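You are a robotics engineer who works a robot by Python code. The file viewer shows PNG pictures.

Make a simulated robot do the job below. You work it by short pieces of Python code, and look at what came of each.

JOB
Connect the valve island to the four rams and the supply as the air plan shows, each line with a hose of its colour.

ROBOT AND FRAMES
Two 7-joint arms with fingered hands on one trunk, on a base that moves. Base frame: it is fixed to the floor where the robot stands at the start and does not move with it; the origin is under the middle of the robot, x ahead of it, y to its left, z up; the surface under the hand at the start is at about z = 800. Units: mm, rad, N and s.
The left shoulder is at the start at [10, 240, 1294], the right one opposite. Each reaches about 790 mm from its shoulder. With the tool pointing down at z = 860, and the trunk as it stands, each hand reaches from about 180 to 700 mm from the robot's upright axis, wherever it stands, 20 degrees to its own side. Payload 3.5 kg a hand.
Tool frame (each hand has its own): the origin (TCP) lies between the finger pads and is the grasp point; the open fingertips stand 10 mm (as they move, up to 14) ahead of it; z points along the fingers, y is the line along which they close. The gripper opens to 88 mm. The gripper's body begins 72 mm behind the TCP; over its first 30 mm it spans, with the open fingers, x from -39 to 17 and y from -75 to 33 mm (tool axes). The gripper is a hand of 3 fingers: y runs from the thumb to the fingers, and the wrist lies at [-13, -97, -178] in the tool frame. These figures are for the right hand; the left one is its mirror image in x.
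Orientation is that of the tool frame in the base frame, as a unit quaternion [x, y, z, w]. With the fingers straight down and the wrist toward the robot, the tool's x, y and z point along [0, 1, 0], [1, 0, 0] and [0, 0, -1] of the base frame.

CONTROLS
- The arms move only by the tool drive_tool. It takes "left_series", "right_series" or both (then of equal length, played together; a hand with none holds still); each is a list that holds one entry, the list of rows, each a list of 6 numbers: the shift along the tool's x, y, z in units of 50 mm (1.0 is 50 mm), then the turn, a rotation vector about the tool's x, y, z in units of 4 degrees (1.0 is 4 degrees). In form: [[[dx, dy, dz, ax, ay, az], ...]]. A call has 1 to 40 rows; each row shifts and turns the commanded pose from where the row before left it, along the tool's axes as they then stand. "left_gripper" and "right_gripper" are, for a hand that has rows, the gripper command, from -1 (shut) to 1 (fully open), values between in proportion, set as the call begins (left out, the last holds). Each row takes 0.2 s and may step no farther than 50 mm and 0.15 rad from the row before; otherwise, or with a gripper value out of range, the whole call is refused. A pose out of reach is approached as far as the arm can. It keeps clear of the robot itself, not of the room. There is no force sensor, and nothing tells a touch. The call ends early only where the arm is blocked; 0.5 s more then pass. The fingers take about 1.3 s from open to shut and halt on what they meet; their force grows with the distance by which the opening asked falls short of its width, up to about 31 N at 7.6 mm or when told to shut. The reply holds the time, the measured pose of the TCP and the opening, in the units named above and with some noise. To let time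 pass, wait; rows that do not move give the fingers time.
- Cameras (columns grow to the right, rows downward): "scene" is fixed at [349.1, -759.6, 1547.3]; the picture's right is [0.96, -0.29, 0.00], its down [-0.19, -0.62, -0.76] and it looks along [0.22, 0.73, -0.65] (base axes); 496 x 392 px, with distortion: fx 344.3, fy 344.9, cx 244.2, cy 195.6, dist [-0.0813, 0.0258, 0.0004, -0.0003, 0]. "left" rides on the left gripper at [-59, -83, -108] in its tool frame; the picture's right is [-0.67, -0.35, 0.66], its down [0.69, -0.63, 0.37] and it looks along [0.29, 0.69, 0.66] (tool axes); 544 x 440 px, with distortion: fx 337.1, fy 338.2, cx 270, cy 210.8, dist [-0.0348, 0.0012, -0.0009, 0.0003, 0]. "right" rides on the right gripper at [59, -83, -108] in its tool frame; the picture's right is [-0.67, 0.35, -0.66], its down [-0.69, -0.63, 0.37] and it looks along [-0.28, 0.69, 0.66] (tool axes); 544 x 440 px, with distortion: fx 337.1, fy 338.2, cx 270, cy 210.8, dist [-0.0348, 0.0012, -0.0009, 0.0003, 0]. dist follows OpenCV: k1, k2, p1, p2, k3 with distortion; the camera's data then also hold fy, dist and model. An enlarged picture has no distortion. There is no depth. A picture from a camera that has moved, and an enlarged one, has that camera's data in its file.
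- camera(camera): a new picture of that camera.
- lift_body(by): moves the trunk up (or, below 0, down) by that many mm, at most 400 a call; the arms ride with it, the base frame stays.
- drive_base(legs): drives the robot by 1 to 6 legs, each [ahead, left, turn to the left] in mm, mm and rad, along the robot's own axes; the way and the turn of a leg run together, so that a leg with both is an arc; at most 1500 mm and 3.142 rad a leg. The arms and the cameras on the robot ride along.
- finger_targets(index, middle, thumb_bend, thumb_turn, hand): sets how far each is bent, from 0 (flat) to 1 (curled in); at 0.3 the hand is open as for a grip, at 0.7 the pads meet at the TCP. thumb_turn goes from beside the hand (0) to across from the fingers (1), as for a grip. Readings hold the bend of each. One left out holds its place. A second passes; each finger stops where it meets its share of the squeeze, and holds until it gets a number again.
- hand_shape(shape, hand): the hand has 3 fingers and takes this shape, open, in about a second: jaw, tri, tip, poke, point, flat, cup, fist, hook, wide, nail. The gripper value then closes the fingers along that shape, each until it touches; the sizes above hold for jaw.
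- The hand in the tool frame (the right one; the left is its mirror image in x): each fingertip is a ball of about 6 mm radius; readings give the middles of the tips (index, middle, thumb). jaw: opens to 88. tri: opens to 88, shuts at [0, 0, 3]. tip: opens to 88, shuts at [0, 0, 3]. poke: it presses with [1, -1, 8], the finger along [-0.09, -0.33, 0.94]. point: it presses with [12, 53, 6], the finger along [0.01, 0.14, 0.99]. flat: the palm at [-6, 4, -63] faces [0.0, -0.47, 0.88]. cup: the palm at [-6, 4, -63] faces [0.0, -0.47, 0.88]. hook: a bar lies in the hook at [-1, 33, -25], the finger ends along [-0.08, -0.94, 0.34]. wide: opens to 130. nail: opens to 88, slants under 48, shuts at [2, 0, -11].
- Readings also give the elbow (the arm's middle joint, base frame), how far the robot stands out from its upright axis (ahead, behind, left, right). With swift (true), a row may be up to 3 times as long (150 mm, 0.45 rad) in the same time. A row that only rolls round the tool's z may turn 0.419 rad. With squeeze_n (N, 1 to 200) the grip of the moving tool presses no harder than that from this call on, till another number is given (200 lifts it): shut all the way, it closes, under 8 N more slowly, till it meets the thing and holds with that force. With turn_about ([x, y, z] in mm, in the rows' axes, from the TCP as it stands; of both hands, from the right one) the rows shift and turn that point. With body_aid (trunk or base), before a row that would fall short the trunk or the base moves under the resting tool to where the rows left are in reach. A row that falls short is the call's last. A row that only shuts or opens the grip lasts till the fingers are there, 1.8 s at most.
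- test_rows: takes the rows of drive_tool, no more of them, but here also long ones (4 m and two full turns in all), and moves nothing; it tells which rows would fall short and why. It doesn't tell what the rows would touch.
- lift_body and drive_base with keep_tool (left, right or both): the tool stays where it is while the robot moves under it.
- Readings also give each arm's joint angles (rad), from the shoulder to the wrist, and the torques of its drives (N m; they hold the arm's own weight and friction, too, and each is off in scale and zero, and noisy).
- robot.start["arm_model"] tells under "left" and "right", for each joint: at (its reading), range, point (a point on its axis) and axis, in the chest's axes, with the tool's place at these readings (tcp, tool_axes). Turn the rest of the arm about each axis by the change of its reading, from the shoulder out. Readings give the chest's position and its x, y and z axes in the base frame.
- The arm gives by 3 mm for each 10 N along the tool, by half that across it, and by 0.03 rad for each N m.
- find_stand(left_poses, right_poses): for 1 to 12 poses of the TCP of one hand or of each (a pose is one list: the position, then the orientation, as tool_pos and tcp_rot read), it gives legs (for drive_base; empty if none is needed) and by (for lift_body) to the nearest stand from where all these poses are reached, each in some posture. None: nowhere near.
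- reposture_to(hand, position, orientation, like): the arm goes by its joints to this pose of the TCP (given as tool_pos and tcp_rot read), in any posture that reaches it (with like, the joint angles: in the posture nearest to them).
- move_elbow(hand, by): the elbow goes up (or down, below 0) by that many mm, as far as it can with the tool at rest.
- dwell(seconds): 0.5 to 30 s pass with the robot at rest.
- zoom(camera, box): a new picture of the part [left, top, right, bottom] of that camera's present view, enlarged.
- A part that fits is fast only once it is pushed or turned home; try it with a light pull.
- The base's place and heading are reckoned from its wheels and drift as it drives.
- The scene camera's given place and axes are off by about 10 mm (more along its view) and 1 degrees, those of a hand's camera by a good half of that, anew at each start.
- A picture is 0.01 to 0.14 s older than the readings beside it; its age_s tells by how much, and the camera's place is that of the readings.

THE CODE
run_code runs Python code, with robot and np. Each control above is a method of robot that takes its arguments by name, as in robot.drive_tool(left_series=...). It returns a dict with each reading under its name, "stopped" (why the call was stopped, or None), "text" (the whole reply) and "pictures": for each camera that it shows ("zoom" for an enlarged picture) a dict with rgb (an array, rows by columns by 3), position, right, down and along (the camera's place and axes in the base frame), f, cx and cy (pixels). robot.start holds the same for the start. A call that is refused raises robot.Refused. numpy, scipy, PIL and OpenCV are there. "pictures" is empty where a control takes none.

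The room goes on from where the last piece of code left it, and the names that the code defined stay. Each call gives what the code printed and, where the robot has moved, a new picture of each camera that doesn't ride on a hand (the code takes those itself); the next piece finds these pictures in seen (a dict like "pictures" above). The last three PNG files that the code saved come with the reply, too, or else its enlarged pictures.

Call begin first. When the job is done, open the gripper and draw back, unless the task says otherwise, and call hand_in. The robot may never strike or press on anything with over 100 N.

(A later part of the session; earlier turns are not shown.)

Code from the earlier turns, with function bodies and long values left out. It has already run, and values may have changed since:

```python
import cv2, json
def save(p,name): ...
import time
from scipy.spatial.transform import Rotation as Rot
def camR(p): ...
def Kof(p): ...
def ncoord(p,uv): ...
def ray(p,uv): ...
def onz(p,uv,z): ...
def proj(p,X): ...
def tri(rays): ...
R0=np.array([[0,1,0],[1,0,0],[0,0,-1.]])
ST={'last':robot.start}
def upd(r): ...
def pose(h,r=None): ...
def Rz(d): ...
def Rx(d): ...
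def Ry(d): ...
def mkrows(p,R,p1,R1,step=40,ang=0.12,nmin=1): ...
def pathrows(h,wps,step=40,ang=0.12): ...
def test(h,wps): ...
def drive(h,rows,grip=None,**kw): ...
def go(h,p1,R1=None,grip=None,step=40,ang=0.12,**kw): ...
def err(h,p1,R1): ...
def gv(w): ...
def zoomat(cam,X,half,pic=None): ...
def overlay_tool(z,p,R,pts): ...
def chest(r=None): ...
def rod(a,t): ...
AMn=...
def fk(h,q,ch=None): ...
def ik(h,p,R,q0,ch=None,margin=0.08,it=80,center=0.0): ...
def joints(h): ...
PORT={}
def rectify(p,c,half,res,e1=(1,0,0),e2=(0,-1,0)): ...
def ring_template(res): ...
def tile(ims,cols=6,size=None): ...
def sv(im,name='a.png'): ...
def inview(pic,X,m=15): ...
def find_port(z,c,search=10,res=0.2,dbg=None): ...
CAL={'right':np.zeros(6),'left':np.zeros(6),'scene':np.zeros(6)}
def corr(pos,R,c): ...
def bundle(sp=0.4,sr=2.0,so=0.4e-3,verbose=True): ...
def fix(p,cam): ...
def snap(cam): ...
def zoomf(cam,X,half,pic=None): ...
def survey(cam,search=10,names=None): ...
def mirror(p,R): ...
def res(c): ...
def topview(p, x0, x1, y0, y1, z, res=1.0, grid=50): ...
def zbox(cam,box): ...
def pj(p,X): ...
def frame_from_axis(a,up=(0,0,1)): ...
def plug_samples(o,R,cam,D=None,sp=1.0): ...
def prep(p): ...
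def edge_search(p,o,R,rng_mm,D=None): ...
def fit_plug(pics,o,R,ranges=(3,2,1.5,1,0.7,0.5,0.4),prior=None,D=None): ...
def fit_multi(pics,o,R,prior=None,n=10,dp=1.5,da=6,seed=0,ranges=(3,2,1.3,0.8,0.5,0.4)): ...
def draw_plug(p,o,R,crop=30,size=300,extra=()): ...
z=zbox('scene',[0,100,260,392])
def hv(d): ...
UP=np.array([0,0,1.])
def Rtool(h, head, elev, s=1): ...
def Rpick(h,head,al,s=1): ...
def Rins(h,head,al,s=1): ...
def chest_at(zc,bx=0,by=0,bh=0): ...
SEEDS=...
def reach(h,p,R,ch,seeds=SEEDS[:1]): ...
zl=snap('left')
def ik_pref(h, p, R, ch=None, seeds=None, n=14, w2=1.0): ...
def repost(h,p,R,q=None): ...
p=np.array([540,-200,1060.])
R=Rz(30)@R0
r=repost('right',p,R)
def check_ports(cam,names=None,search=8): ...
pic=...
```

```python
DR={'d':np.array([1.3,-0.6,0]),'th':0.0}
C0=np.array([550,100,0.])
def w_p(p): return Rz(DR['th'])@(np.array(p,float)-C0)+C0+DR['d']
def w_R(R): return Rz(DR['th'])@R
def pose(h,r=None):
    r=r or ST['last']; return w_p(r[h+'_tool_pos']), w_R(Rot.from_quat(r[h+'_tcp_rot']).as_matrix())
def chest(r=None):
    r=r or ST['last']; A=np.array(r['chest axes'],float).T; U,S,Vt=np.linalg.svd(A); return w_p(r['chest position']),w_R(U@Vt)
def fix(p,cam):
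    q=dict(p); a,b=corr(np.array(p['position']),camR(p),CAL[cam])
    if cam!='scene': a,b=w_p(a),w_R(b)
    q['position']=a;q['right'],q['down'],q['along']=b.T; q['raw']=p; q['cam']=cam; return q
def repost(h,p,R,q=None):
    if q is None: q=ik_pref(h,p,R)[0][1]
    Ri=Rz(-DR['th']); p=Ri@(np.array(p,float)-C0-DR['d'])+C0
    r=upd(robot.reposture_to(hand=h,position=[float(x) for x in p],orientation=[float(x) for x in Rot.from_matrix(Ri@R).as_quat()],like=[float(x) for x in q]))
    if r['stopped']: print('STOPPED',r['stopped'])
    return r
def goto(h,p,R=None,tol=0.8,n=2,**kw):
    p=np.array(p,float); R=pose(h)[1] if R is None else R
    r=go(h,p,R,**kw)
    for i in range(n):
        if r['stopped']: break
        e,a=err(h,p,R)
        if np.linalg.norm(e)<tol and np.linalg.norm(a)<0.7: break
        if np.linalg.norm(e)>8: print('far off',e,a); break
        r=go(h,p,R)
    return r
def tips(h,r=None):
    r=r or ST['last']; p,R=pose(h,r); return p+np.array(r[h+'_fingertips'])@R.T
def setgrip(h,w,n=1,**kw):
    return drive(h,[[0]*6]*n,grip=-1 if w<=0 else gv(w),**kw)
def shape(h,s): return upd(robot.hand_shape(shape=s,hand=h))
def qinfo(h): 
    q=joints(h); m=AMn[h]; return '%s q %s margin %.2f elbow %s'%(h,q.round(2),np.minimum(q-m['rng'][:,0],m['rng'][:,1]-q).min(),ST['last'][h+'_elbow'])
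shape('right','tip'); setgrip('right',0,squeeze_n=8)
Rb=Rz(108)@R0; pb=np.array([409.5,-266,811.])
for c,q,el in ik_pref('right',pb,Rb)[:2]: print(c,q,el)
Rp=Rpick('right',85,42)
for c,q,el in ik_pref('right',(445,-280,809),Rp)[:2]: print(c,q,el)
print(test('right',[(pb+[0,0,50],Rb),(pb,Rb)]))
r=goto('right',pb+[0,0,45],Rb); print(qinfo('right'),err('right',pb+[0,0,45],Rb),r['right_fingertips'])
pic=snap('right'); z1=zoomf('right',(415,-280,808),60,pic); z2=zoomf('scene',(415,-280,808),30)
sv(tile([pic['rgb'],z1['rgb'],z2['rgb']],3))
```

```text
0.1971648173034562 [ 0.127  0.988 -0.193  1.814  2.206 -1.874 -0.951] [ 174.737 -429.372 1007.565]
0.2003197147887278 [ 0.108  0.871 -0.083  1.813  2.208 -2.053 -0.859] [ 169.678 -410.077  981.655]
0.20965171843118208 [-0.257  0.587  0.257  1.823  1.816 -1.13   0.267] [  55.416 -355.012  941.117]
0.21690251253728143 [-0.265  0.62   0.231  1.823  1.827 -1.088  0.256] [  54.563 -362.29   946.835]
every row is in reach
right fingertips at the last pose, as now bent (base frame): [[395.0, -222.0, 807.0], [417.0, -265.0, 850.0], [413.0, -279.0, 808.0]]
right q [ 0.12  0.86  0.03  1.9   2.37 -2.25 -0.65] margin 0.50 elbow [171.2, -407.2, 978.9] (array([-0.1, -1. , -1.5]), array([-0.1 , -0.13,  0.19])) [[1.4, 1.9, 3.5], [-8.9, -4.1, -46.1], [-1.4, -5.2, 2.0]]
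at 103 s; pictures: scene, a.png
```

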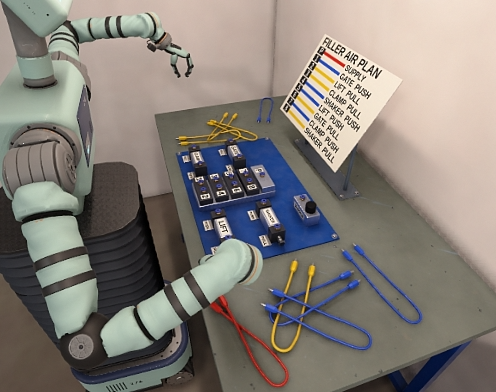

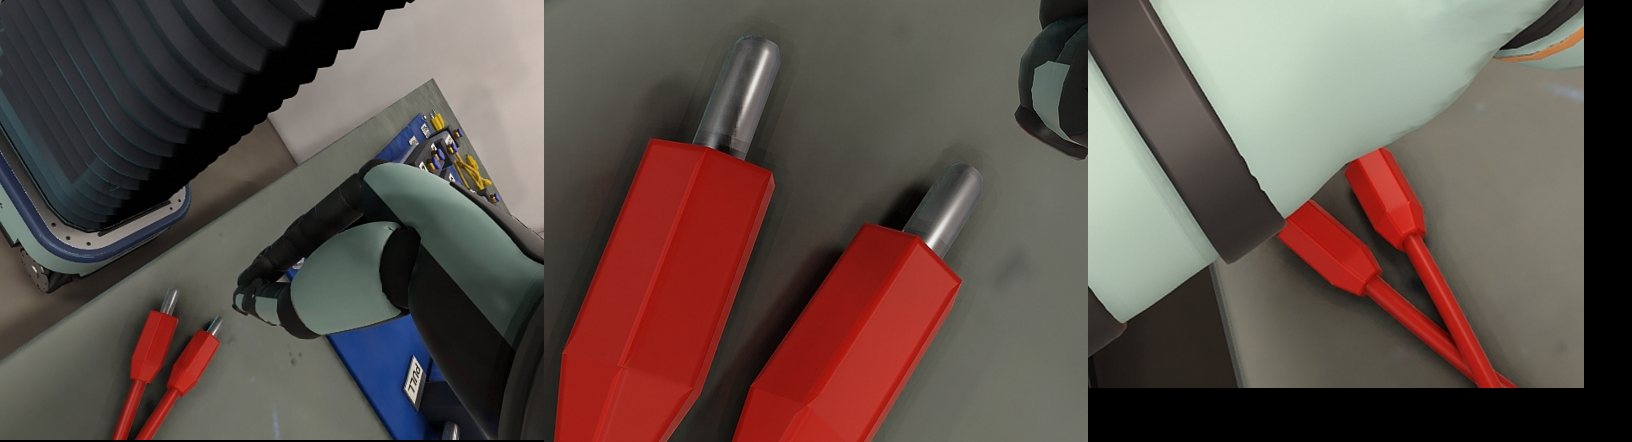

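```python
r=goto('right',(408,-263,830),Rb)
r=goto('right',(408,-263,812),Rb,step=8); print(pose('right')[0])
z1=zoomf('right',(415,-275,808),80)
r=drive('right',pathrows('right',[((424,-265,812),Rb),((432,-278,812),Rb),((446,-281,812),Rb)],step=6)); print(pose('right')[0])
z2=zoomf('right',(435,-280,808),100)
r=go('right',(438,-281,860),Rb,step=15)
z3=zoomf('right',(435,-280,808),100)
sv(tile([z1['rgb'],z2['rgb'],z3['rgb']],3,(408,330)))
```

```text
[ 408.6 -263.   811.9]
[ 445.2 -280.8  810.9]
at 115 s; pictures: scene, a.png
```

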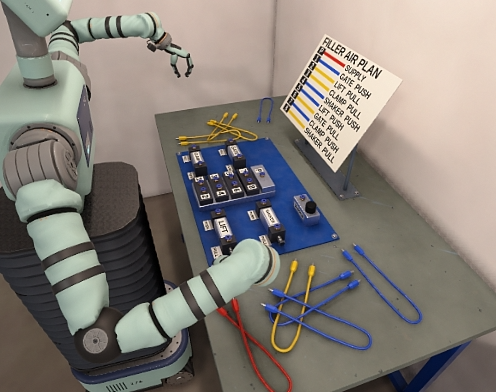

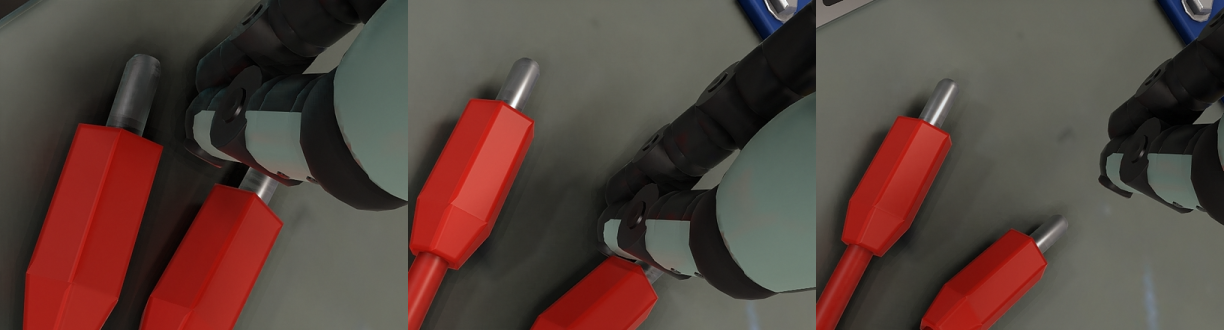

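```python
def edge_search(p,o,R,rng_mm,D=None,sh=(0,0)):
    P,T,K=plug_samples(o,R,p['position'],D); X=o+P@R.T; uv=pj(p,X); t=pj(p,X+0.2*T@R.T)-uv; t/=np.linalg.norm(t,axis=1)[:,None]+1e-9; n=np.stack([-t[:,1],t[:,0]],1)
    sc=p['f']/((o-p['position'])@p['along']); rg=max(2.0,rng_mm*sc); s=np.arange(-np.ceil(rg)-1,np.ceil(rg)+1.01,0.5 if rg<12 else 1.0)
    f=prep(p); prof=0
    for k in (-1.5,0,1.5):
        G=(uv[:,None]+np.array(sh)+n[:,None]*s[None,:,None]+t[:,None]*k).astype(np.float32); prof=prof+cv2.remap(f,G[...,0],G[...,1],cv2.INTER_LINEAR,borderMode=cv2.BORDER_REPLICATE)/3
    g=np.linalg.norm(prof[:,2:]-prof[:,:-2],axis=2)/(s[2]-s[0]); s=s[1:-1]
    pk=np.zeros_like(g,bool); pk[:,1:-1]=(g[:,1:-1]>=g[:,:-2])&(g[:,1:-1]>=g[:,2:])
    w=np.where(pk,g/(g+10),0)*np.exp(-0.5*(s/(0.7*rg))**2); j=w.argmax(1); i=np.arange(len(j)); j=np.clip(j,1,len(s)-2)
    a,b,c=g[i,j-1],g[i,j],g[i,j+1]; off=s[j]+(s[1]-s[0])*np.clip(0.5*(a-c)/np.minimum(a-2*b+c,-1e-6),-1,1)
    q=np.where(pk[i,j]&(b>1.5),b/(b+8),0)*np.array([1,0.9,1.3,1.0])[K]
    return P,uv,n,off,q,sc,K
def fit_plug(pics,o,R,ranges=(3,2,1.5,1,0.7,0.5,0.4),prior=None,D=None):
    o=np.array(o,float);R=R.copy(); cen=np.array([0,0,-8.]); N=len(pics); sh=np.zeros((N,2))
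    for rg in ranges:
        for rep in range(2):
            A=np.zeros((6+2*N,6+2*N));bb=np.zeros(6+2*N)
            for ip,p in enumerate(pics):
                P,uv,n,off,q,sc,K=edge_search(p,o,R,rg,D,sh[ip]); X=o+P@R.T; c=o+R@cen; J=np.zeros((len(P),6+2*N))
                for k in range(3):
                    e=np.eye(3)[k]; J[:,k]=((pj(p,X+0.1*e)-uv)*n).sum(1)/0.1; J[:,3+k]=((pj(p,X+1e-3*np.cross(e,X-c))-uv)*n).sum(1)/1e-3
                J[:,6+2*ip:8+2*ip]=n
                sig=max(rg*0.4*sc,0.7); w=q/(1+(off/sig)**2)**2/sig**2
                A+=J.T@(J*w[:,None]);bb+=J.T@(w*off)
                k=15/(0.5*sc)**2*min(1,(0.5/rg)**2)
                for m in (0,1): A[6+2*ip+m,6+2*ip+m]+=k; bb[6+2*ip+m]-=k*sh[ip,m]
            for nvec,val,sd in prior or []:
                m=o+R@np.array([0,0,-11.]); Jp=np.r_[nvec,np.cross(m-c,nvec),np.zeros(2*N)]; k=15/sd**2*min(1,(0.5/rg)**2); A+=k*np.outer(Jp,Jp); bb+=k*Jp*(val-m@nvec)
            d=np.linalg.solve(A+np.diag([0.3]*3+[60]*3+[0]*2*N)/rg**2,bb)
            dR=Rot.from_rotvec(d[3:6]).as_matrix(); o=c+d[:3]+dR@(o-c); R=dR@R; sh+=d[6:].reshape(N,2)
    S=[]
    for ip,p in enumerate(pics):
        P,uv,n,off,q,sc,K=edge_search(p,o,R,0.6,D,sh[ip]); S.append((q*np.exp(-0.5*(off/max(0.2*sc,0.6))**2)).sum()/len(q)); sh[ip]/=sc
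    return o,R,np.array(S),sh
def cmask(im,col):
    f=im.astype(np.float32); r,g,b=f[...,0],f[...,1],f[...,2]; s=r+g+b+30
    if col=='red': return (r-np.maximum(g,b))/s>0.22
    if col=='yellow': return ((np.minimum(r,g)-b)/s>0.2)&(r>70)
    return ((b-np.maximum(r,g))/s>0.14)
def find_plugs(p,col,c,half=60,z=807,res=0.5):
    im,X=rectify(p,(c[0],c[1],z),half,res); m=cmask(im,col).astype(np.uint8); m=cv2.morphologyEx(m,cv2.MORPH_CLOSE,np.ones((3,3),np.uint8))
    k=cv2.getStructuringElement(cv2.MORPH_ELLIPSE,(int(11.5/res)|1,)*2); op=cv2.morphologyEx(m,cv2.MORPH_OPEN,k); n,lab=cv2.connectedComponents(op); out=[]
    for i in range(1,n):
        P=X[lab==i]; area=len(P)*res**2
        if not 250<area<1000: continue
        mu=P.mean(0); w,V=np.linalg.eigh(np.cov(P[:,:2].T)); a=np.r_[V[:,1],0]
        s=(X-mu)@a; t=np.abs((X-mu)@np.cross(a,UP)); 
        if (m*(s>20)*(s<32)*(t<9)).sum()>(m*(s<-20)*(s>-32)*(t<9)).sum(): a=-a
        out.append((mu+a*13,a,area))
    out.sort(key=lambda o:np.linalg.norm(o[0][:2]-o[1][:2]*11-np.array(c[:2]))); return out
def head(a): return np.degrees(np.arctan2(a[1],a[0]))
def pinfo(f):
    a=f[1][:,2]; nm=[f[1]@np.array([np.cos(t),np.sin(t),0]) for t in np.radians(np.arange(30,390,60))]
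    return 'shoulder %s mid %s head %.1f pitch %.1f topface %.0f score %s shift %s'%(f[0].round(1),(f[0]-11*a).round(1),head(a),np.degrees(np.arcsin(a[2])),np.degrees(np.arccos(max(n[2] for n in nm))),f[2].round(2),f[3].round(1).tolist())
def meas_table(cams,col,c,z=807,sd=1.0,init=None):
    pics=[zoomf(cam,(c[0],c[1],z),{'scene':30}.get(cam,70)) for cam in cams]
    if init is None:
        o,a,_=find_plugs(pics[0],col,c,z=z)[0]
    else: a=hv(init); o=np.array([c[0],c[1],z])+11*a
    f=fit_multi(pics,o,frame_from_axis(a),prior=[(UP,z,sd)],n=12); print(pinfo(f))
    return f,[draw_plug(p,f[0],f[1]) for p in pics]
pic=snap('right'); print(find_plugs(pic,'red',(450,-290)))
o,a,_=find_plugs(pic,'red',(450,-290))[0]
Rp=Rpick('right',head(a),42); pp=o-11*a+[0,0,55]
print(test('right',[(pp+[0,0,30],Rp),(pp-[0,0,55],Rp)]))
r=go('right',pose('right')[0]+[0,0,30]); r=goto('right',pp,Rp,grip=gv(34)); print(qinfo('right'),r['right_fingertips'])
f,ims=meas_table(['right'],'red',o-11*a)
sv(tile(ims+[cv2.resize(snap('right')['rgb'],(371,300))],3))
```

```text
[(array([ 454.646, -293.758,  807.   ]), array([0.041, 0.999, 0.   ]), 492.75), (array([ 413.487, -299.772,  807.   ]), array([-0.465,  0.885,  0.   ]), 501.0)]
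every row is in reach
right fingertips at the last pose, as now bent (base frame): [[455.0, -300.0, 807.0], [448.0, -340.0, 832.0], [448.0, -302.0, 804.0]]
right q [-0.22  0.68  0.36  1.85  1.95 -1.29  0.38] margin 0.67 elbow [67.0, -381.8, 955.9] [[0.7, 23.5, 3.8], [-7.0, -2.3, -39.7], [-0.3, -24.7, 2.2]]
Traceback (most recent call last):
  File "code26", line 68, in <module>
    f,ims=meas_table(['right'],'red',o-11*a)
          ~~~~~~~~~~^^^^^^^^^^^^^^^^^^^^^^^^
  File "code26", line 59, in meas_table
    o,a,_=find_plugs(pics[0],col,c,z=z)[0]
          ~~~~~~~~~~~~~~~~~~~~~~~~~~~~~^^^
IndexError: list index out of range
at 125 s; pictures: scene, 450_zoom.png
```

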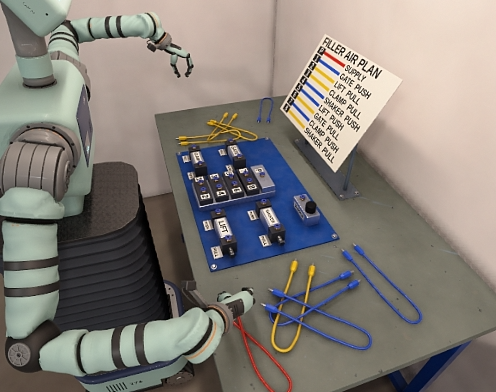

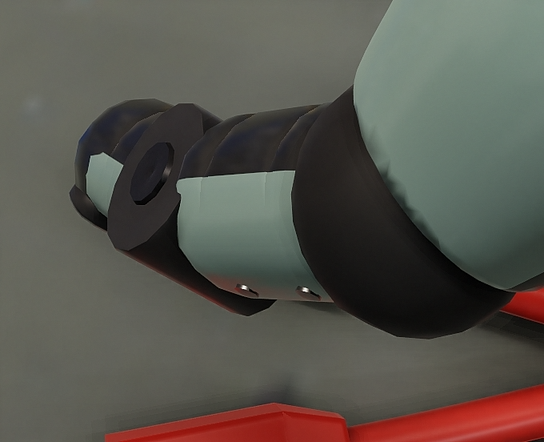

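```python
mid=o-11*a
r=goto('right',mid-60*Rp[:,2]+[0,0,3],Rp)
f,ims=meas_table(['right'],'red',mid)
sv(tile(ims+[cv2.resize(snap('right')['rgb'],(371,300)),cv2.resize(zoomf('scene',mid,45)['rgb'],(379,300))],3))
```

```text
shoulder [ 454.6 -293.   807. ] mid [ 454.4 -304.   806.9] head 88.6 pitch 0.3 topface 0 score [0.58] shift [[0.0, 0.0]]
at 126 s; pictures: scene, a.png
```

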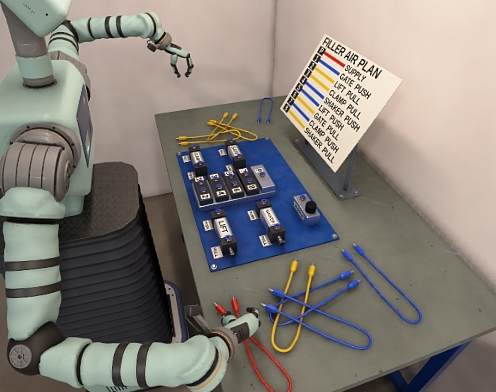

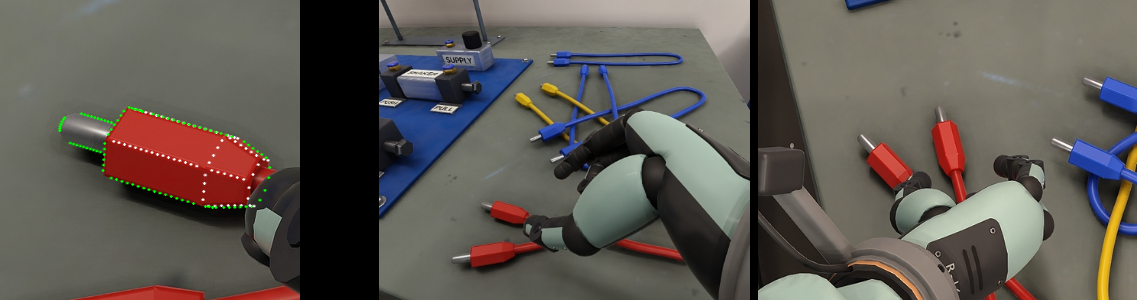

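```python
AL=42
mid=f[0]-11*f[1][:,2]; Rp=Rpick('right',head(f[1][:,2]),AL)
pg=np.array([mid[0],mid[1],807.6])-Rp@np.array([0,0,3.3])
r=goto('right',pg+[0,0,22]-8*Rp[:,2],Rp,grip=gv(25),step=15)
r=goto('right',pg,Rp,step=6,tol=0.6); print(err('right',pg,Rp),tips('right'),r['right_joint torques'])
z1=zoomf('right',mid,90); z2=zoomf('scene',mid,25)
sv(tile([z1['rgb'],z2['rgb']],2))
```

```text
(array([ 0.5, -0.5, -0.4]), array([ 0.34, -0.34,  0.33])) [[ 474.238 -305.459  807.918]
 [ 451.368 -340.453  830.58 ]
 [ 436.053 -304.277  807.795]] [0.96, 7.09, 3.05, 3.52, 0.07, 0.06, -0.09]
at 130 s; pictures: scene, a.png
```

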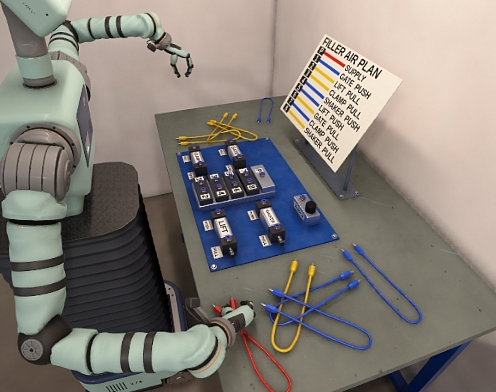

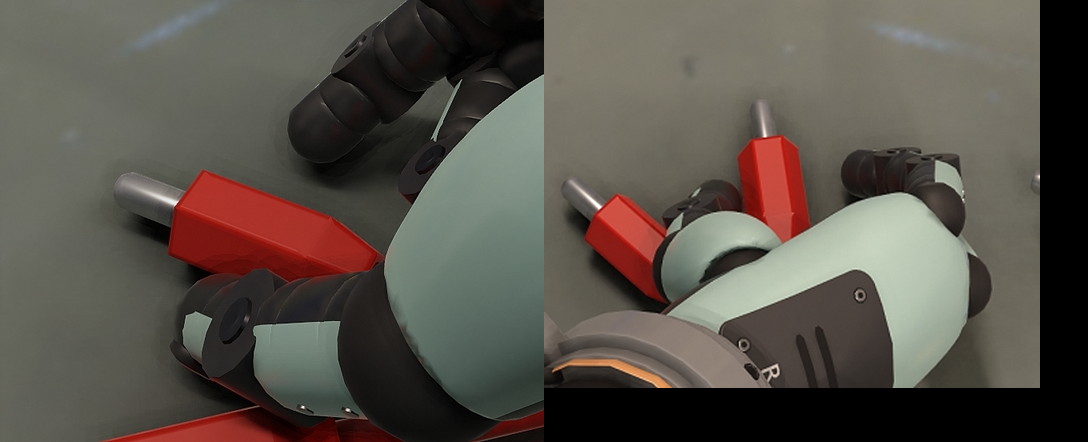

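```python
r=setgrip('right',0,n=3,squeeze_n=200); print(r['right_grip_width'],r['right_fingertips'],r['right_bend'])
z1=zoomf('right',mid,90)
r=go('right',pose('right')[0]+[0,0,40],step=8); print(r['right_grip_width'],r['right_fingertips'],r['right_bend'])
HOLD={}
def inhand_nominal(h,al):
    sx=1 if h=='right' else -1
    a=np.array([sx*np.sin(np.radians(al)),0,np.cos(np.radians(al))]); return np.array([0,0,3.3])+11*a,frame_from_axis(a,(0,1,0))
def meas_hand(h,cams=None,init=None,n=12,sd=0.7,dp=1.5,da=6):
    p,R=pose(h); o,Rq=init or HOLD[h]; o=p+R@o; Rq=R@Rq; c=o-6*Rq[:,2]
    pics=[zoomf(cam,c,25 if cam=='scene' else (90 if cam==h else 50)) for cam in (cams or [h,'scene'])]
    T=tips(h); tm=(T[0]+T[2])/2
    f=fit_multi(pics,o,Rq,prior=[(R[:,1],R[:,1]@tm,sd)],n=n,dp=dp,da=da)
    ot=R.T@(f[0]-p); Rt=R.T@f[1]; a=Rt[:,2]
    print('in hand: mid %s alpha %.1f side %.1f | %s'%((ot-11*a).round(1),np.degrees(np.arctan2(abs(a[0]),a[2])),np.degrees(np.arcsin(a[1])),pinfo(f)))
    return (ot,Rt),f,pics
HOLD['right']=inhand_nominal('right',AL)
hd,f,pics=meas_hand('right')
sv(tile([cv2.resize(z1['rgb'],(371,300))]+[draw_plug(p,f[0],f[1]) for p in pics],3))
```

```text
10.5 [[0.5, 8.4, 1.5], [-6.5, -3.1, -45.6], [1.5, -5.9, -0.1]] [0.7, 0.97, 0.66, 1.0]
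9.8 [[1.7, 7.5, 2.1], [-6.8, -1.7, -49.9], [-0.2, -5.2, 0.9]] [0.7, 1.0, 0.67, 1.0]
in hand: mid [-1.   1.   4.8] alpha 51.0 side -5.2 | shoulder [ 455.8 -291.1  848.5] mid [ 456.6 -302.   846.8] head 94.1 pitch 9.2 topface 11 score [0.22 0.12] shift [[0.0, 0.0], [-0.1, -0.0]]
at 133 s; pictures: scene, a.png
```

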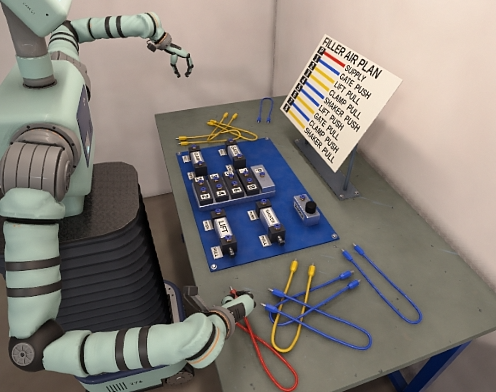

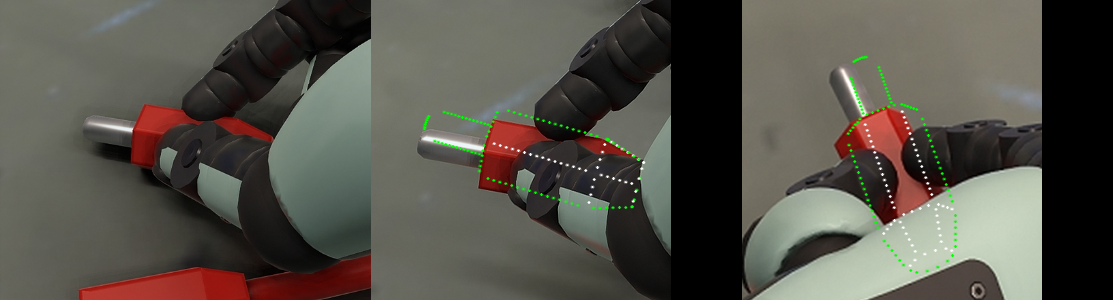

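```python
T=tips('right')
out=[]
for p in [zoomf('right',T[0],55),zoomf('scene',T[0],16)]:
    im=p['rgb'].copy(); sc=p['f']/((T[0]-p['position'])@p['along'])
    for t in (T[0],T[2]):
        u,v=pj(p,t)[0]; cv2.circle(im,(int(u),int(v)),int(6*sc),(0,255,0),1)
    out.append(im)
sv(tile(out,2))
```

```text
at 133 s; pictures: a.png
```

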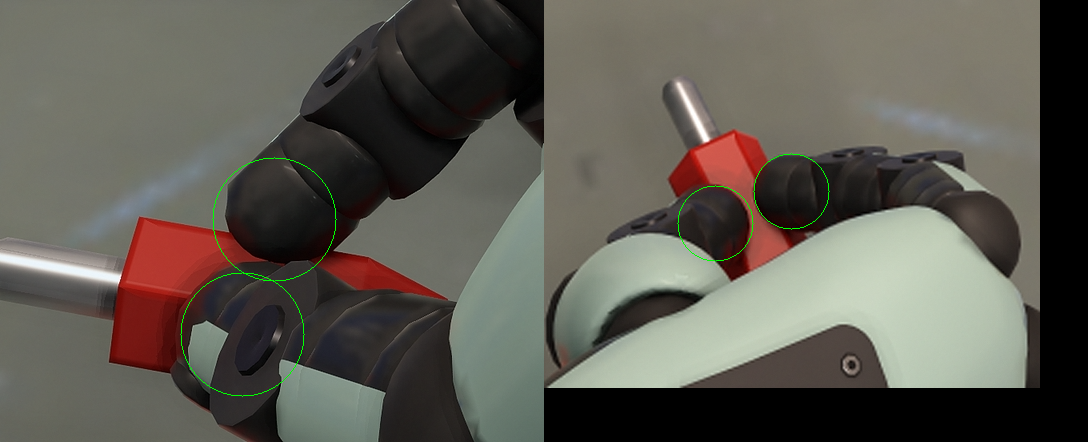

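```python
p,R=pose('right')
o,Rq=HOLD['right']; best=None
for dw in (0,3,6,9):
    f_=fit_multi(pics,p+R@o+[0,0,-dw],R@Rq,n=8)
    print(dw,pinfo(f_))
    if best is None or f_[2].sum()>best[2].sum(): best=f_
f=best; print(T, R.T@(f[0]-11*f[1][:,2]-p))
sv(tile([draw_plug(p,f[0],f[1],size=400) for p in pics],3))
```

```text
0 shoulder [ 455.2 -291.5  848.9] mid [ 455.6 -302.3  847. ] head 92.1 pitch 9.8 topface 26 score [0.2  0.16] shift [[0.1, 0.1], [0.0, -0.1]]
3 shoulder [ 455.6 -290.7  844. ] mid [ 456.3 -301.7  844. ] head 93.3 pitch 0.1 topface 1 score [0.33 0.15] shift [[0.0, 0.0], [0.0, -0.0]]
6 shoulder [ 455.6 -290.4  843.2] mid [ 455.8 -301.4  842.7] head 91.4 pitch 2.7 topface 10 score [0.23 0.16] shift [[0.0, 0.0], [0.0, -0.0]]
9 shoulder [ 455.4 -290.9  843.6] mid [ 455.5 -301.9  843.3] head 90.0 pitch 1.5 topface 16 score [0.23 0.13] shift [[-0.0, 0.0], [0.0, -0.0]]
[[ 463.05  -302.244  850.577]
 [ 452.986 -346.526  878.838]
 [ 450.312 -304.163  849.948]] [-2.887  0.704  6.792]
at 133 s; pictures: a.png
```

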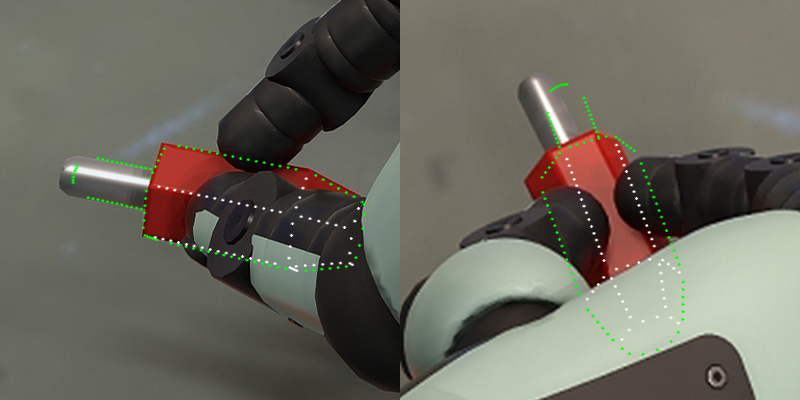

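```python
CAMT={}
for h in ('left','right'):
    pc=snap(h); p,R=pose(h); CAMT[h]=(R.T@(pc['position']-p),R.T@camR(pc))
def hand_pts(h,p,R):
    sx=1 if h=='right' else -1
    P=np.array([[0,0,3,8],[0,30,-15,12],[0,-30,-15,12],[0,40,-45,16],[0,-45,-45,16],[-5,20,-75,22],[-8,-30,-90,30],[-13,-62,-130,44],[-13,-97,-178,50],[59,-83,-108,24]],float); P[:,0]*=sx
    return p+P[:,:3]@R.T,P[:,3]
def look_pose(h,target,campos,uv=None,zmin=900,avoid=None,rolls=range(0,360,15),q0=None):
    uv=uv or ((380,170) if h=='left' else (160,170)); v=np.array([(uv[0]-270)/337,(uv[1]-211)/338,1]); v/=np.linalg.norm(v)
    vt=CAMT[h][1]@v; d=np.array(target,float)-campos; d/=np.linalg.norm(d); A=frame_from_axis(vt,(1,0,0)); B=frame_from_axis(d,(0.01,0,1)); out=[]
    for ro in rolls:
        R=B@Rz(ro)@A.T; p=np.array(campos,float)-R@CAMT[h][0]; P,rad=hand_pts(h,p,R)
        if (P[:,2]-rad).min()<zmin: continue
        if avoid is not None:
            dd=(np.linalg.norm(P[:,None]-avoid[0][None],axis=2)-rad[:,None]-avoid[1][None]).min()
            if dd<40: continue
        s=ik_pref(h,p,R,n=3,seeds=[joints(h) if q0 is None else q0,SEEDS[0]])
        if s: out.append((s[0][0],ro,p,R,s[0][1],s[0][2]))
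    out.sort(key=lambda a:a[0]); return out
tg=f[0]-11*f[1][:,2]
L=look_pose('left',tg,tg+[0,260,150],avoid=hand_pts('right',*pose('right')),zmin=900)
for l in L[:4]: print(l[0],l[1],l[2],l[3][:,2],l[4],l[5])
```

```text
0.3709780741132454 315 [ 499.202 -168.235  959.986] [ 0.443 -0.456 -0.772] [ 1.092  0.117 -0.943  1.537  1.384 -0.991 -0.758] [ 400.586  255.834 1021.912]
0.3753858455562747 330 [ 489.    -173.213  968.615] [ 0.542 -0.521 -0.66 ] [ 1.156  0.166 -1.043  1.605  1.336 -0.896 -0.904] [ 412.082  263.701 1038.909]
0.3822613866274147 300 [ 506.478 -162.108  949.365] [ 0.314 -0.406 -0.858] [ 1.037  0.074 -0.858  1.475  1.414 -1.068 -0.598] [ 389.832  248.859 1008.254]
0.3963123230009748 285 [ 510.333 -155.247  937.474] [ 0.163 -0.375 -0.913] [ 0.992  0.044 -0.792  1.423  1.436 -1.122 -0.425] [380.778 244.749 997.666]
at 133 s; pictures: none, as the robot has not moved
```

```python
l=L[0]
print(test('left',[((500,100,1040),Rz(-40)@R0),(l[2]+[0,0,10],l[3])]))
r=drive('left',pathrows('left',[((500,100,1040),Rz(-40)@R0),(l[2]+[0,0,10],l[3])])); upd(robot.dwell(seconds=0.5)); print(qinfo('left'))
zl=zoomf('left',tg,46); T=tips('right')
def draw_tips(p,T):
    im=p['rgb'].copy(); sc=p['f']/((T[0]-p['position'])@p['along'])
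    for t in T:
        u,v=pj(p,t)[0]; cv2.circle(im,(int(u),int(v)),int(6*sc),(0,255,0),1)
    return im
sv(draw_tips(zl,T[[0,2]])); print(r['right_grip_width'],r['right_fingertips'])
```

```text
every row is in reach
left fingertips at the last pose, as now bent (base frame): [[489.0, -179.0, 965.0], [499.0, -184.0, 974.0], [507.0, -156.0, 965.0]]
left q [ 1.2   0.18 -1.04  1.56  1.41 -0.87 -0.7 ] margin 0.58 elbow [418.1, 270.0, 1051.1]
0.0 [[2.9, -5.0, 0.6], [-8.6, -2.7, -40.3], [-5.9, 1.8, 1.0]]
at 142 s; pictures: scene, a.png
```

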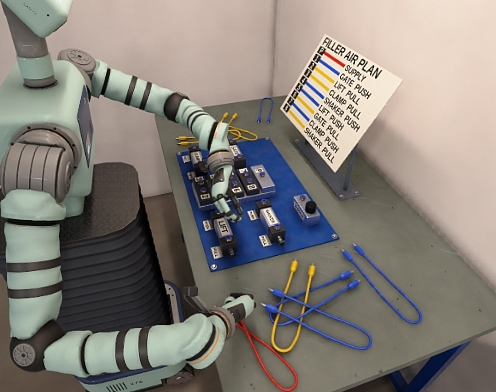

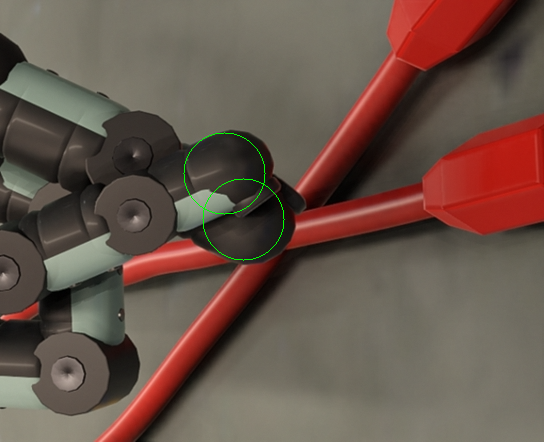

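```python
r=go('right',pose('right')[0]+[0,-30,15],grip=gv(30))
shape('right','jaw'); r=setgrip('right',28,n=4); print(r['right_fingertips'])
f,ims=meas_table(['right','left'],'red',(455,-304))
pl=snap('left')
sv(tile(ims+[cv2.resize(pl['rgb'],(371,300))],3))
```

```text
[[5.8, 19.8, 3.7], [-9.3, 19.7, 3.0], [-0.7, -21.2, 1.9]]
shoulder [ 447.3 -284.8  806.1] mid [ 448.4 -295.7  807.3] head 95.8 pitch -6.7 topface 8 score [0.5  0.24] shift [[0.0, -0.1], [-0.0, -0.1]]
at 149 s; pictures: scene, a.png
```

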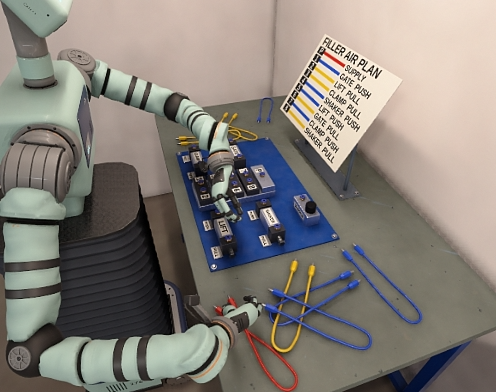

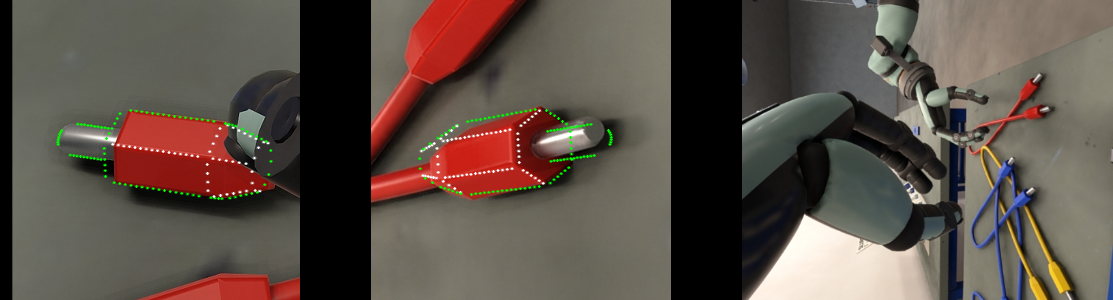

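```python
def fit_multi(pics,o,R,prior=None,n=12,dp=1.5,da=6,seed=0,ranges=(2.5,1.5,1.0,0.6,0.4),dax=2.5,gens=2):
    rs=np.random.RandomState(seed);best=None; o=np.array(o,float)
    for g in range(gens):
        for k in range(n):
            Rk=R@Rz((k%4)*15 if g==0 else rs.choice([0,0,10,-10,25])); ok=o.copy()
            if k>=4 or g>0:
                dR=Rot.from_rotvec(np.radians(da)*rs.randn(3)).as_matrix(); c=ok+R@[0,0,-11.]; Rk=dR@Rk; ok=c+dR@(ok-c)+dp*rs.randn(3)+dax*rs.randn()*R[:,2]
            f=fit_plug(pics,ok,Rk,ranges if g==0 else ranges[1:],prior)
            if best is None or f[2].sum()>best[2].sum(): best=f
        o,R=best[0],best[1]; dp*=0.5; da*=0.6; dax*=0.8
    return best
f,ims=meas_table(['right','left'],'red',(448,-297))
mid=f[0]-11*f[1][:,2]; hd=head(f[1][:,2])
Rp=Rpick('right',hd,90); pg=np.array([mid[0],mid[1],806.3])-Rp@np.array([-1,0,3.3])
r=goto('right',pg+[0,0,40],Rp,grip=gv(25))
r=goto('right',pg,Rp,step=6,tol=0.6); print(tips('right'))
ims=[]
def shot(h='right',cam='left',half=46):
    T=tips(h); z=zoomf(cam,T.mean(0),half); r=ST['last']; print(r[h+'_grip_width'],r[h+'_fingertips'],r[h+'_bend'],pose(h)[0]); ims.append(cv2.resize(draw_tips(z,T),(408,330),interpolation=cv2.INTER_AREA))
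shot()
r=setgrip('right',0,n=3,squeeze_n=6); shot()
r=go('right',pose('right')[0]+[0,0,12],step=6); shot()
r=setgrip('right',0,n=3,squeeze_n=12); shot()
r=setgrip('right',0,n=3,squeeze_n=20); shot()
r=setgrip('right',0,n=3,squeeze_n=200); upd(robot.dwell(seconds=2)); shot()
sv(tile(ims,3))
```

```text
shoulder [ 446.9 -285.8  806. ] mid [ 448.9 -296.7  806.3] head 100.3 pitch -1.5 topface 2 score [0.32 0.49] shift [[0.2, -0.1], [0.2, -0.2]]
[[ 465.725 -287.511  805.465]
 [ 469.592 -301.951  805.368]
 [ 431.672 -299.142  806.625]]
25.8 [[5.3, 18.2, 2.9], [-9.6, 19.4, 3.0], [0.0, -17.4, 2.0]] [0.59, 0.59, 0.57, 1.0] [ 448.8 -296.   808.5]
11.4 [[5.1, 10.1, 4.0], [-9.8, 10.7, 3.1], [-0.1, -14.0, 1.4]] [0.66, 0.66, 0.64, 1.0] [ 448.8 -295.9  808.7]
11.8 [[6.1, 9.4, 3.5], [-9.8, 10.7, 3.1], [-0.1, -14.0, 1.4]] [0.67, 0.66, 0.64, 1.0] [ 448.5 -295.3  822.1]
11.1 [[4.6, 9.1, 2.4], [-8.6, 9.2, 3.4], [0.6, -12.5, 2.3]] [0.68, 0.67, 0.64, 1.0] [ 448.7 -295.3  821.9]
8.5 [[1.2, 8.4, 2.6], [-9.3, 7.6, 3.0], [1.4, -11.5, 2.1]] [0.67, 0.69, 0.64, 1.0] [ 448.7 -295.3  821.9]
5.5 [[6.3, 7.9, 2.3], [-9.3, 8.6, 3.1], [-1.7, -11.8, 1.5]] [0.69, 0.68, 0.65, 1.0] [ 448.7 -295.3  821.9]
at 161 s; pictures: scene, a.png
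```

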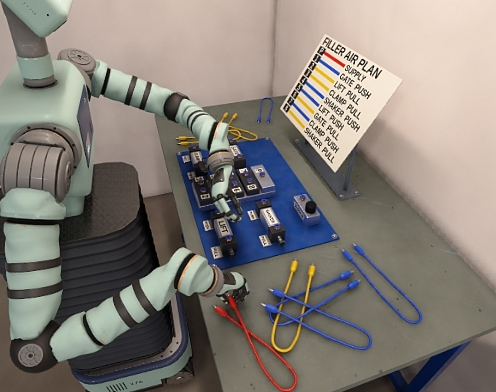

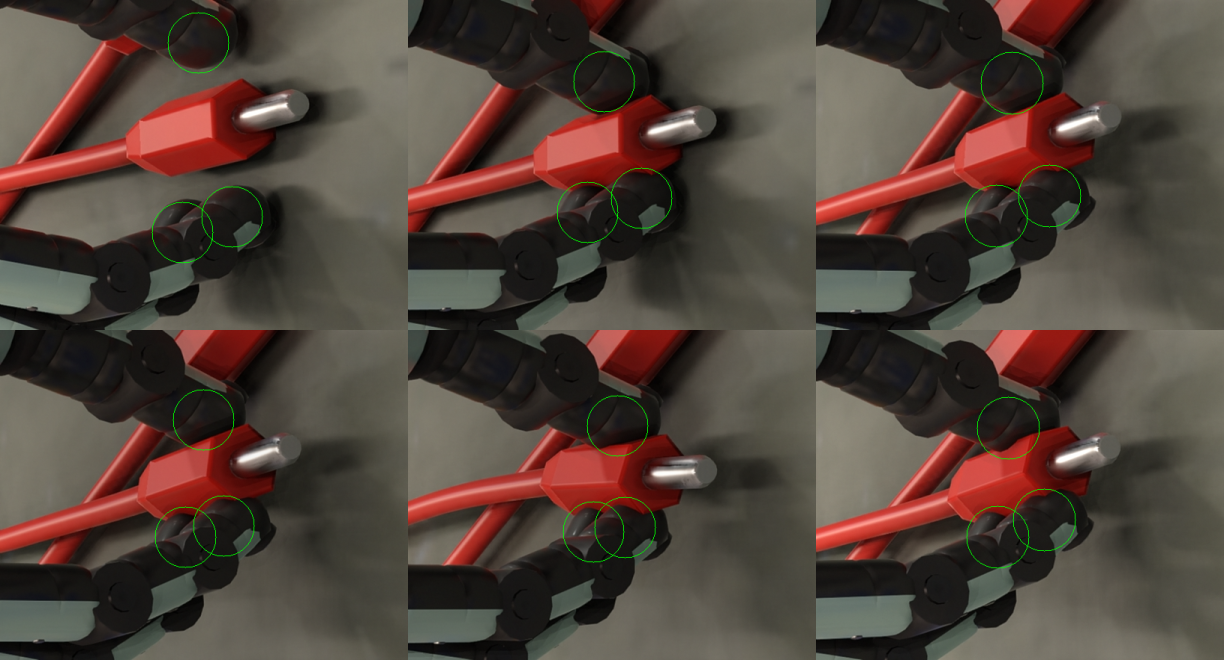

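```python
r=setgrip('right',0,n=2,squeeze_n=8)
r=go('right',pose('right')[0]+[0,0,-12.5],step=6); r=setgrip('right',26,n=3); r=go('right',pose('right')[0]+[0,-35,40],step=15)
f,ims=meas_table(['right','left'],'red',(448,-297))
TIPS=np.array([[5.1,13,3.2],[-9.3,13.5,3.6],[0,-13.5,2.6]])
def pick_pose(h,mid,hd,al,s=1,roll=11,zlow=805.3,along=0,pitch=0):
    sx=1 if h=='right' else -1; a=hv(hd); R=Rpick(h,hd,al+pitch,s)
    sg=np.sign(np.cross(a,R[:,1])[2])           # roll so that the fingers' side rises
    R=Rot.from_rotvec(a*np.radians(roll)*sg).as_matrix()@R
    T=TIPS*[sx,1,1]; cen=(T[:2].mean(0)+T[2])/2
    p=np.array(mid,float)+a*along-R@cen; p[2]+=zlow-(p+T@R.T)[:,2].min()
    return p,R,(p+T@R.T)[:,2]
mid=f[0]-11*f[1][:,2]; hd=head(f[1][:,2])
for ro in (0,8,12,16): print(ro,pick_pose('right',mid,hd,42,roll=ro)[2])
pg,Rp,_=pick_pose('right',mid,hd,42,roll=10)
print(hand_pts('right',pg,Rp)[0][:,2]-hand_pts('right',pg,Rp)[1])
print(test('right',[(pg+[0,0,25],Rp),(pg,Rp)]))
r=goto('right',pg+[0,0,25],Rp,grip=gv(23))
r=goto('right',pg+[0,0,1],Rp,step=6,tol=0.6); print(tips('right'))
ims=[];shot()
r=setgrip('right',0,n=3,squeeze_n=6); shot()
r=go('right',pose('right')[0]+[0,0,14],step=6); shot()
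r=setgrip('right',0,n=3,squeeze_n=10); shot()
upd(robot.dwell(seconds=5)); shot()
upd(robot.dwell(seconds=10)); shot()
sv(tile(ims,3))
```

```text
shoulder [ 448.5 -286.9  806.2] mid [ 449.6 -297.9  806.2] head 95.5 pitch -0.0 topface 3 score [0.64 0.51] shift [[0.2, 0.1], [0.3, -0.1]]
0 [816.269 805.3   812.88 ]
8 [816.093 805.3   809.049]
12 [815.925 805.3   807.101]
16 [815.862 805.455 805.3  ]
[802.157 815.228 804.809 832.734 817.974 839.37  830.377 833.519 853.072 888.069]
every row is in reach
right fingertips at the last pose, as now bent (base frame): [[466.0, -293.0, 817.0], [469.0, -302.0, 807.0], [428.0, -300.0, 807.0]]
[[ 466.006 -294.786  817.399]
 [ 469.273 -303.958  808.001]
 [ 431.596 -301.338  807.701]]
25.3 [[4.9, 17.3, 2.8], [-8.6, 18.1, 2.3], [-0.1, -18.7, 2.6]] [0.6, 0.59, 0.57, 1.0] [ 449.8 -301.6  812.7]
6.5 [[4.7, 5.3, 2.7], [-9.1, 9.3, 3.7], [1.0, -9.1, 1.3]] [0.71, 0.66, 0.67, 1.0] [ 449.1 -301.4  814.8]
2.8 [[4.7, 3.8, 3.5], [-8.8, 8.3, 3.1], [-1.6, -8.5, 2.0]] [0.71, 0.68, 0.68, 1.0] [ 450.4 -300.4  827.8]
1.5 [[5.5, 1.5, 2.8], [-10.2, 7.1, 3.4], [-0.3, -6.1, 2.2]] [0.71, 0.67, 0.69, 1.0] [ 450.4 -300.4  827.9]
1.9 [[4.8, 1.3, 1.6], [-8.8, 6.3, 4.0], [-0.2, -7.7, 1.8]] [0.72, 0.68, 0.68, 1.0] [ 450.4 -300.4  827.8]
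2.7 [[4.8, 1.3, 1.6], [-9.9, 8.1, 3.2], [0.0, -7.8, 1.8]] [0.72, 0.68, 0.68, 1.0] [ 450.4 -300.4  827.8]
at 190 s; pictures: scene, a.png
```

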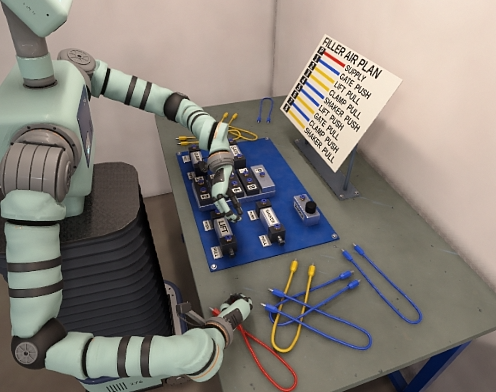

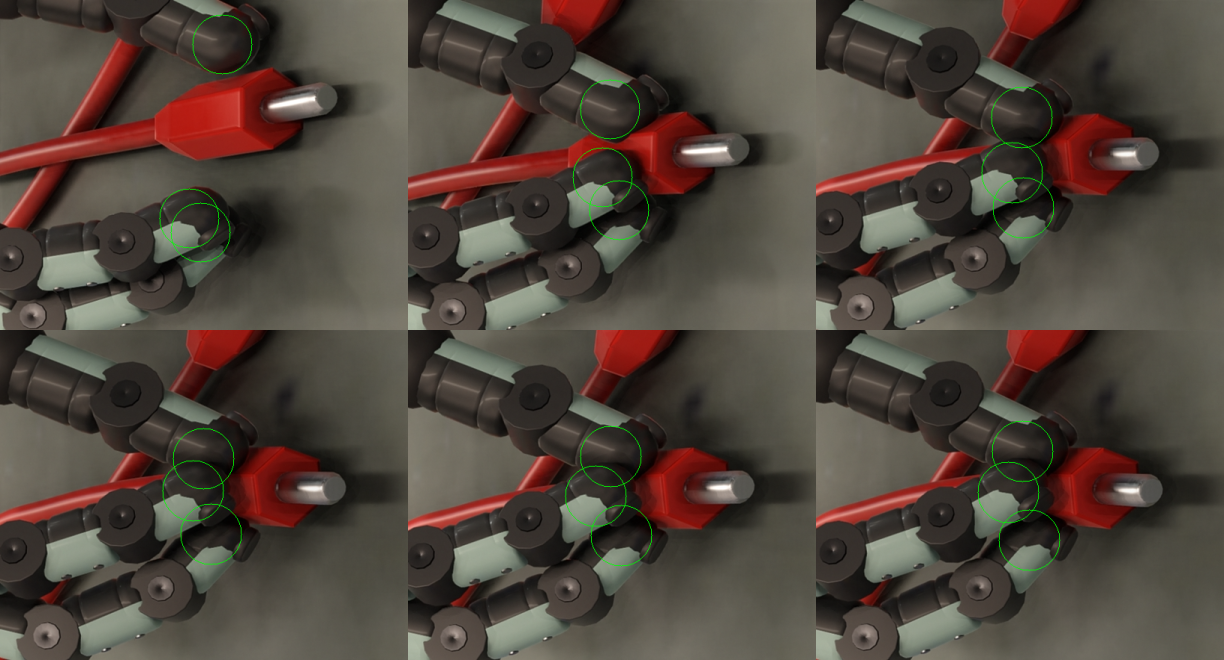

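```python
o,Rq=inhand_nominal('right',42); HOLD['right']=(o+[-4,0,4],Rq)
hd_,f,pics=meas_hand('right',cams=['right','left','scene'],sd=1.5,dp=2.5,n=16)
T=tips('right'); print(((T-f[0])@frame_from_axis(f[1][:,2])).round(1))
sv(tile([draw_plug(p,f[0],f[1],size=400,extra=T) for p in pics],3))
```

```text
in hand: mid [-8.5 -1.3  5.3] alpha 44.2 side -6.1 | shoulder [ 448.8 -291.3  818.1] mid [ 451.  -302.1  817.9] head 101.6 pitch 1.1 topface 20 score [0.21 0.23 0.12] shift [[-0.1, 0.2], [-0.1, 0.1], [0.3, -0.2]]
[[ -1.1  12.5  -4.7]
 [ -8.8   2.1 -14.5]
 [  7.5   7.3  -6.9]]
at 190 s; pictures: a.png
```

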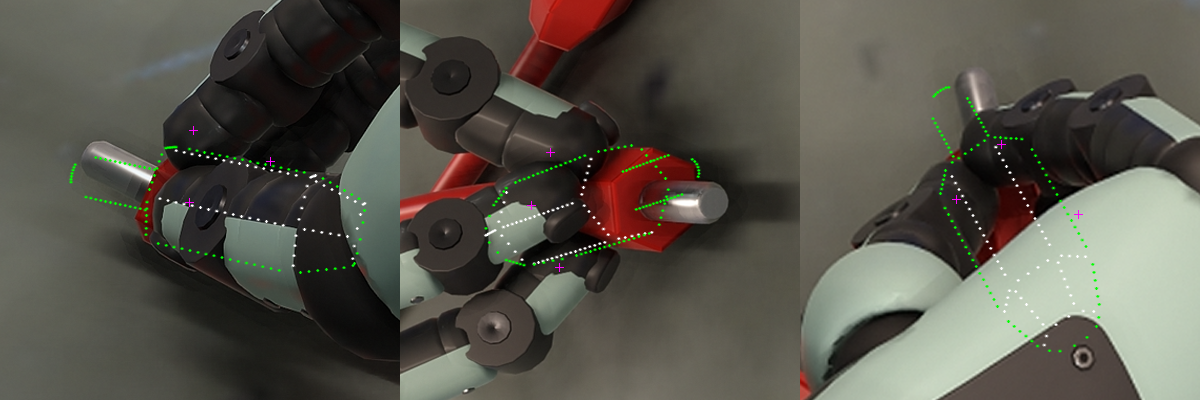

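```python
COL={'c':'red'}
def masks(p):
    key='_m'+COL['c']
    if key not in p:
        im=cv2.GaussianBlur(p['rgb'],(0,0),0.8); m=cmask(im,COL['c']); f=im.astype(np.float32)
        mx=f.max(2);mn=f.min(2); metal=((mx-mn)/(mx+20)<0.3)&(f[...,0]>=f[...,1]-6)
        p[key]=np.dstack([m,metal,mx/255]).astype(np.float32)
    return p[key]
def edge_search(p,o,R,rng_mm,D=None,sh=(0,0)):
    P,T,K=plug_samples(o,R,p['position'],D); X=o+P@R.T; uv=pj(p,X); t=pj(p,X+0.2*T@R.T)-uv; t/=np.linalg.norm(t,axis=1)[:,None]+1e-9; n=np.stack([-t[:,1],t[:,0]],1)
    cin=pj(p,np.array([o-12*R[:,2],o+7*R[:,2]])); ci=np.where((K>=2)[:,None],cin[1],cin[0]); n=n*np.where(((uv-ci)*n).sum(1)<0,-1,1)[:,None]
    sc=p['f']/((o-p['position'])@p['along']); rg=max(2.0,rng_mm*sc); s=np.arange(-np.ceil(rg)-1,np.ceil(rg)+1.01,0.5 if rg<12 else 1.0)
    f=prep(p); prof=0; base=uv[:,None]+np.array(sh)+n[:,None]*s[None,:,None]
    for k in (-1.5,0,1.5):
        G=(base+t[:,None]*k).astype(np.float32); prof=prof+cv2.remap(f,G[...,0],G[...,1],cv2.INTER_LINEAR,borderMode=cv2.BORDER_REPLICATE)/3
    g=np.linalg.norm(prof[:,2:]-prof[:,:-2],axis=2)/(s[2]-s[0]); s=s[1:-1]; base=base[:,1:-1]
    M=masks(p); dd=max(2.0,0.45*sc)
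    def samp(d): G=(base+n[:,None]*d).astype(np.float32); return cv2.remap(M,G[...,0],G[...,1],cv2.INTER_LINEAR)
    mi,mo=samp(-dd),samp(dd); mc=np.maximum(np.maximum(samp(-1.5*sc)[...,2],samp(-2.5*sc)[...,2]),samp(-4*sc)[...,2]); Kk=K[:,None]
    bg=0.75 if COL['c']!='blue' else 0.3
    gate=np.where(Kk==0,mi[...,0]*(1-bg*mo[...,0]),np.where(Kk==1,mi[...,0]*mo[...,0],np.clip((mc-0.3)/0.15,0,1)*np.maximum(mi[...,1],samp(-1.2*sc)[...,1])))
    pk=np.zeros_like(g,bool); pk[:,1:-1]=(g[:,1:-1]>=g[:,:-2])&(g[:,1:-1]>=g[:,2:])
    w=np.where(pk,gate*g/(g+10),0)*np.exp(-0.5*(s/(0.7*rg))**2); j=w.argmax(1); i=np.arange(len(j)); j=np.clip(j,1,len(s)-2)
    a,b,c=g[i,j-1],g[i,j],g[i,j+1]; off=s[j]+(s[1]-s[0])*np.clip(0.5*(a-c)/np.minimum(a-2*b+c,-1e-6),-1,1)
    q=np.where(pk[i,j]&(b>1.5),b/(b+8),0)*np.array([1,0.9,1.3,1.3])[K]*gate[i,j]
    return P,uv,n,off,q,sc,K
CR=[]
def draw_plug(p,o,R,crop=28,size=300,extra=()):
    P,T,K=plug_samples(o,R,p['position']); uv=pj(p,o+P@R.T); c=pj(p,o+R@[0,0,-4.])[0]; sc=p['f']/((o-p['position'])@p['along']); k=size/(2*crop*sc)
    M=np.array([[k,0,size/2-k*c[0]],[0,k,size/2-k*c[1]]]); im=cv2.warpAffine(p['rgb'],M,(size,size),flags=cv2.INTER_CUBIC); p['_M']=M
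    for (u,v),kk in zip(uv@M[:,:2].T+M[:,2],K): cv2.circle(im,(int(u*4),int(v*4)),3,(0,255,0) if kk!=1 else (255,255,255),-1,cv2.LINE_AA,2)
    for X in extra:
        u,v=pj(p,X)[0]@M[:,:2].T+M[:,2]; cv2.drawMarker(im,(int(round(u)),int(round(v))),(255,0,255),cv2.MARKER_CROSS,9,1)
    return im
def cray(p,uv): M=p['_M']; return ray(p,(np.array(uv,float)-M[:,2])/M[0,0])
t=time.time()
f=fit_multi(pics,f[0],f[1],n=24,dp=2.5,da=10,gens=3); print(pinfo(f),time.time()-t)
print(((T-f[0])@frame_from_axis(f[1][:,2])).round(1))
sv(tile([draw_plug(p,f[0],f[1],size=400,extra=T) for p in pics],3))
```

```text
shoulder [ 450.4 -286.8  816.3] mid [ 450.  -297.8  815. ] head 87.8 pitch 6.7 topface 13 score [0.09 0.35 0.06] shift [[0.1, -0.2], [0.1, -0.4], [0.2, -0.0]] 13.2287278175354
[[ -0.8  15.2  -7.4]
 [-10.6   5.5 -16. ]
 [  7.1  10.4 -12.1]]
at 190 s; pictures: a.png
```

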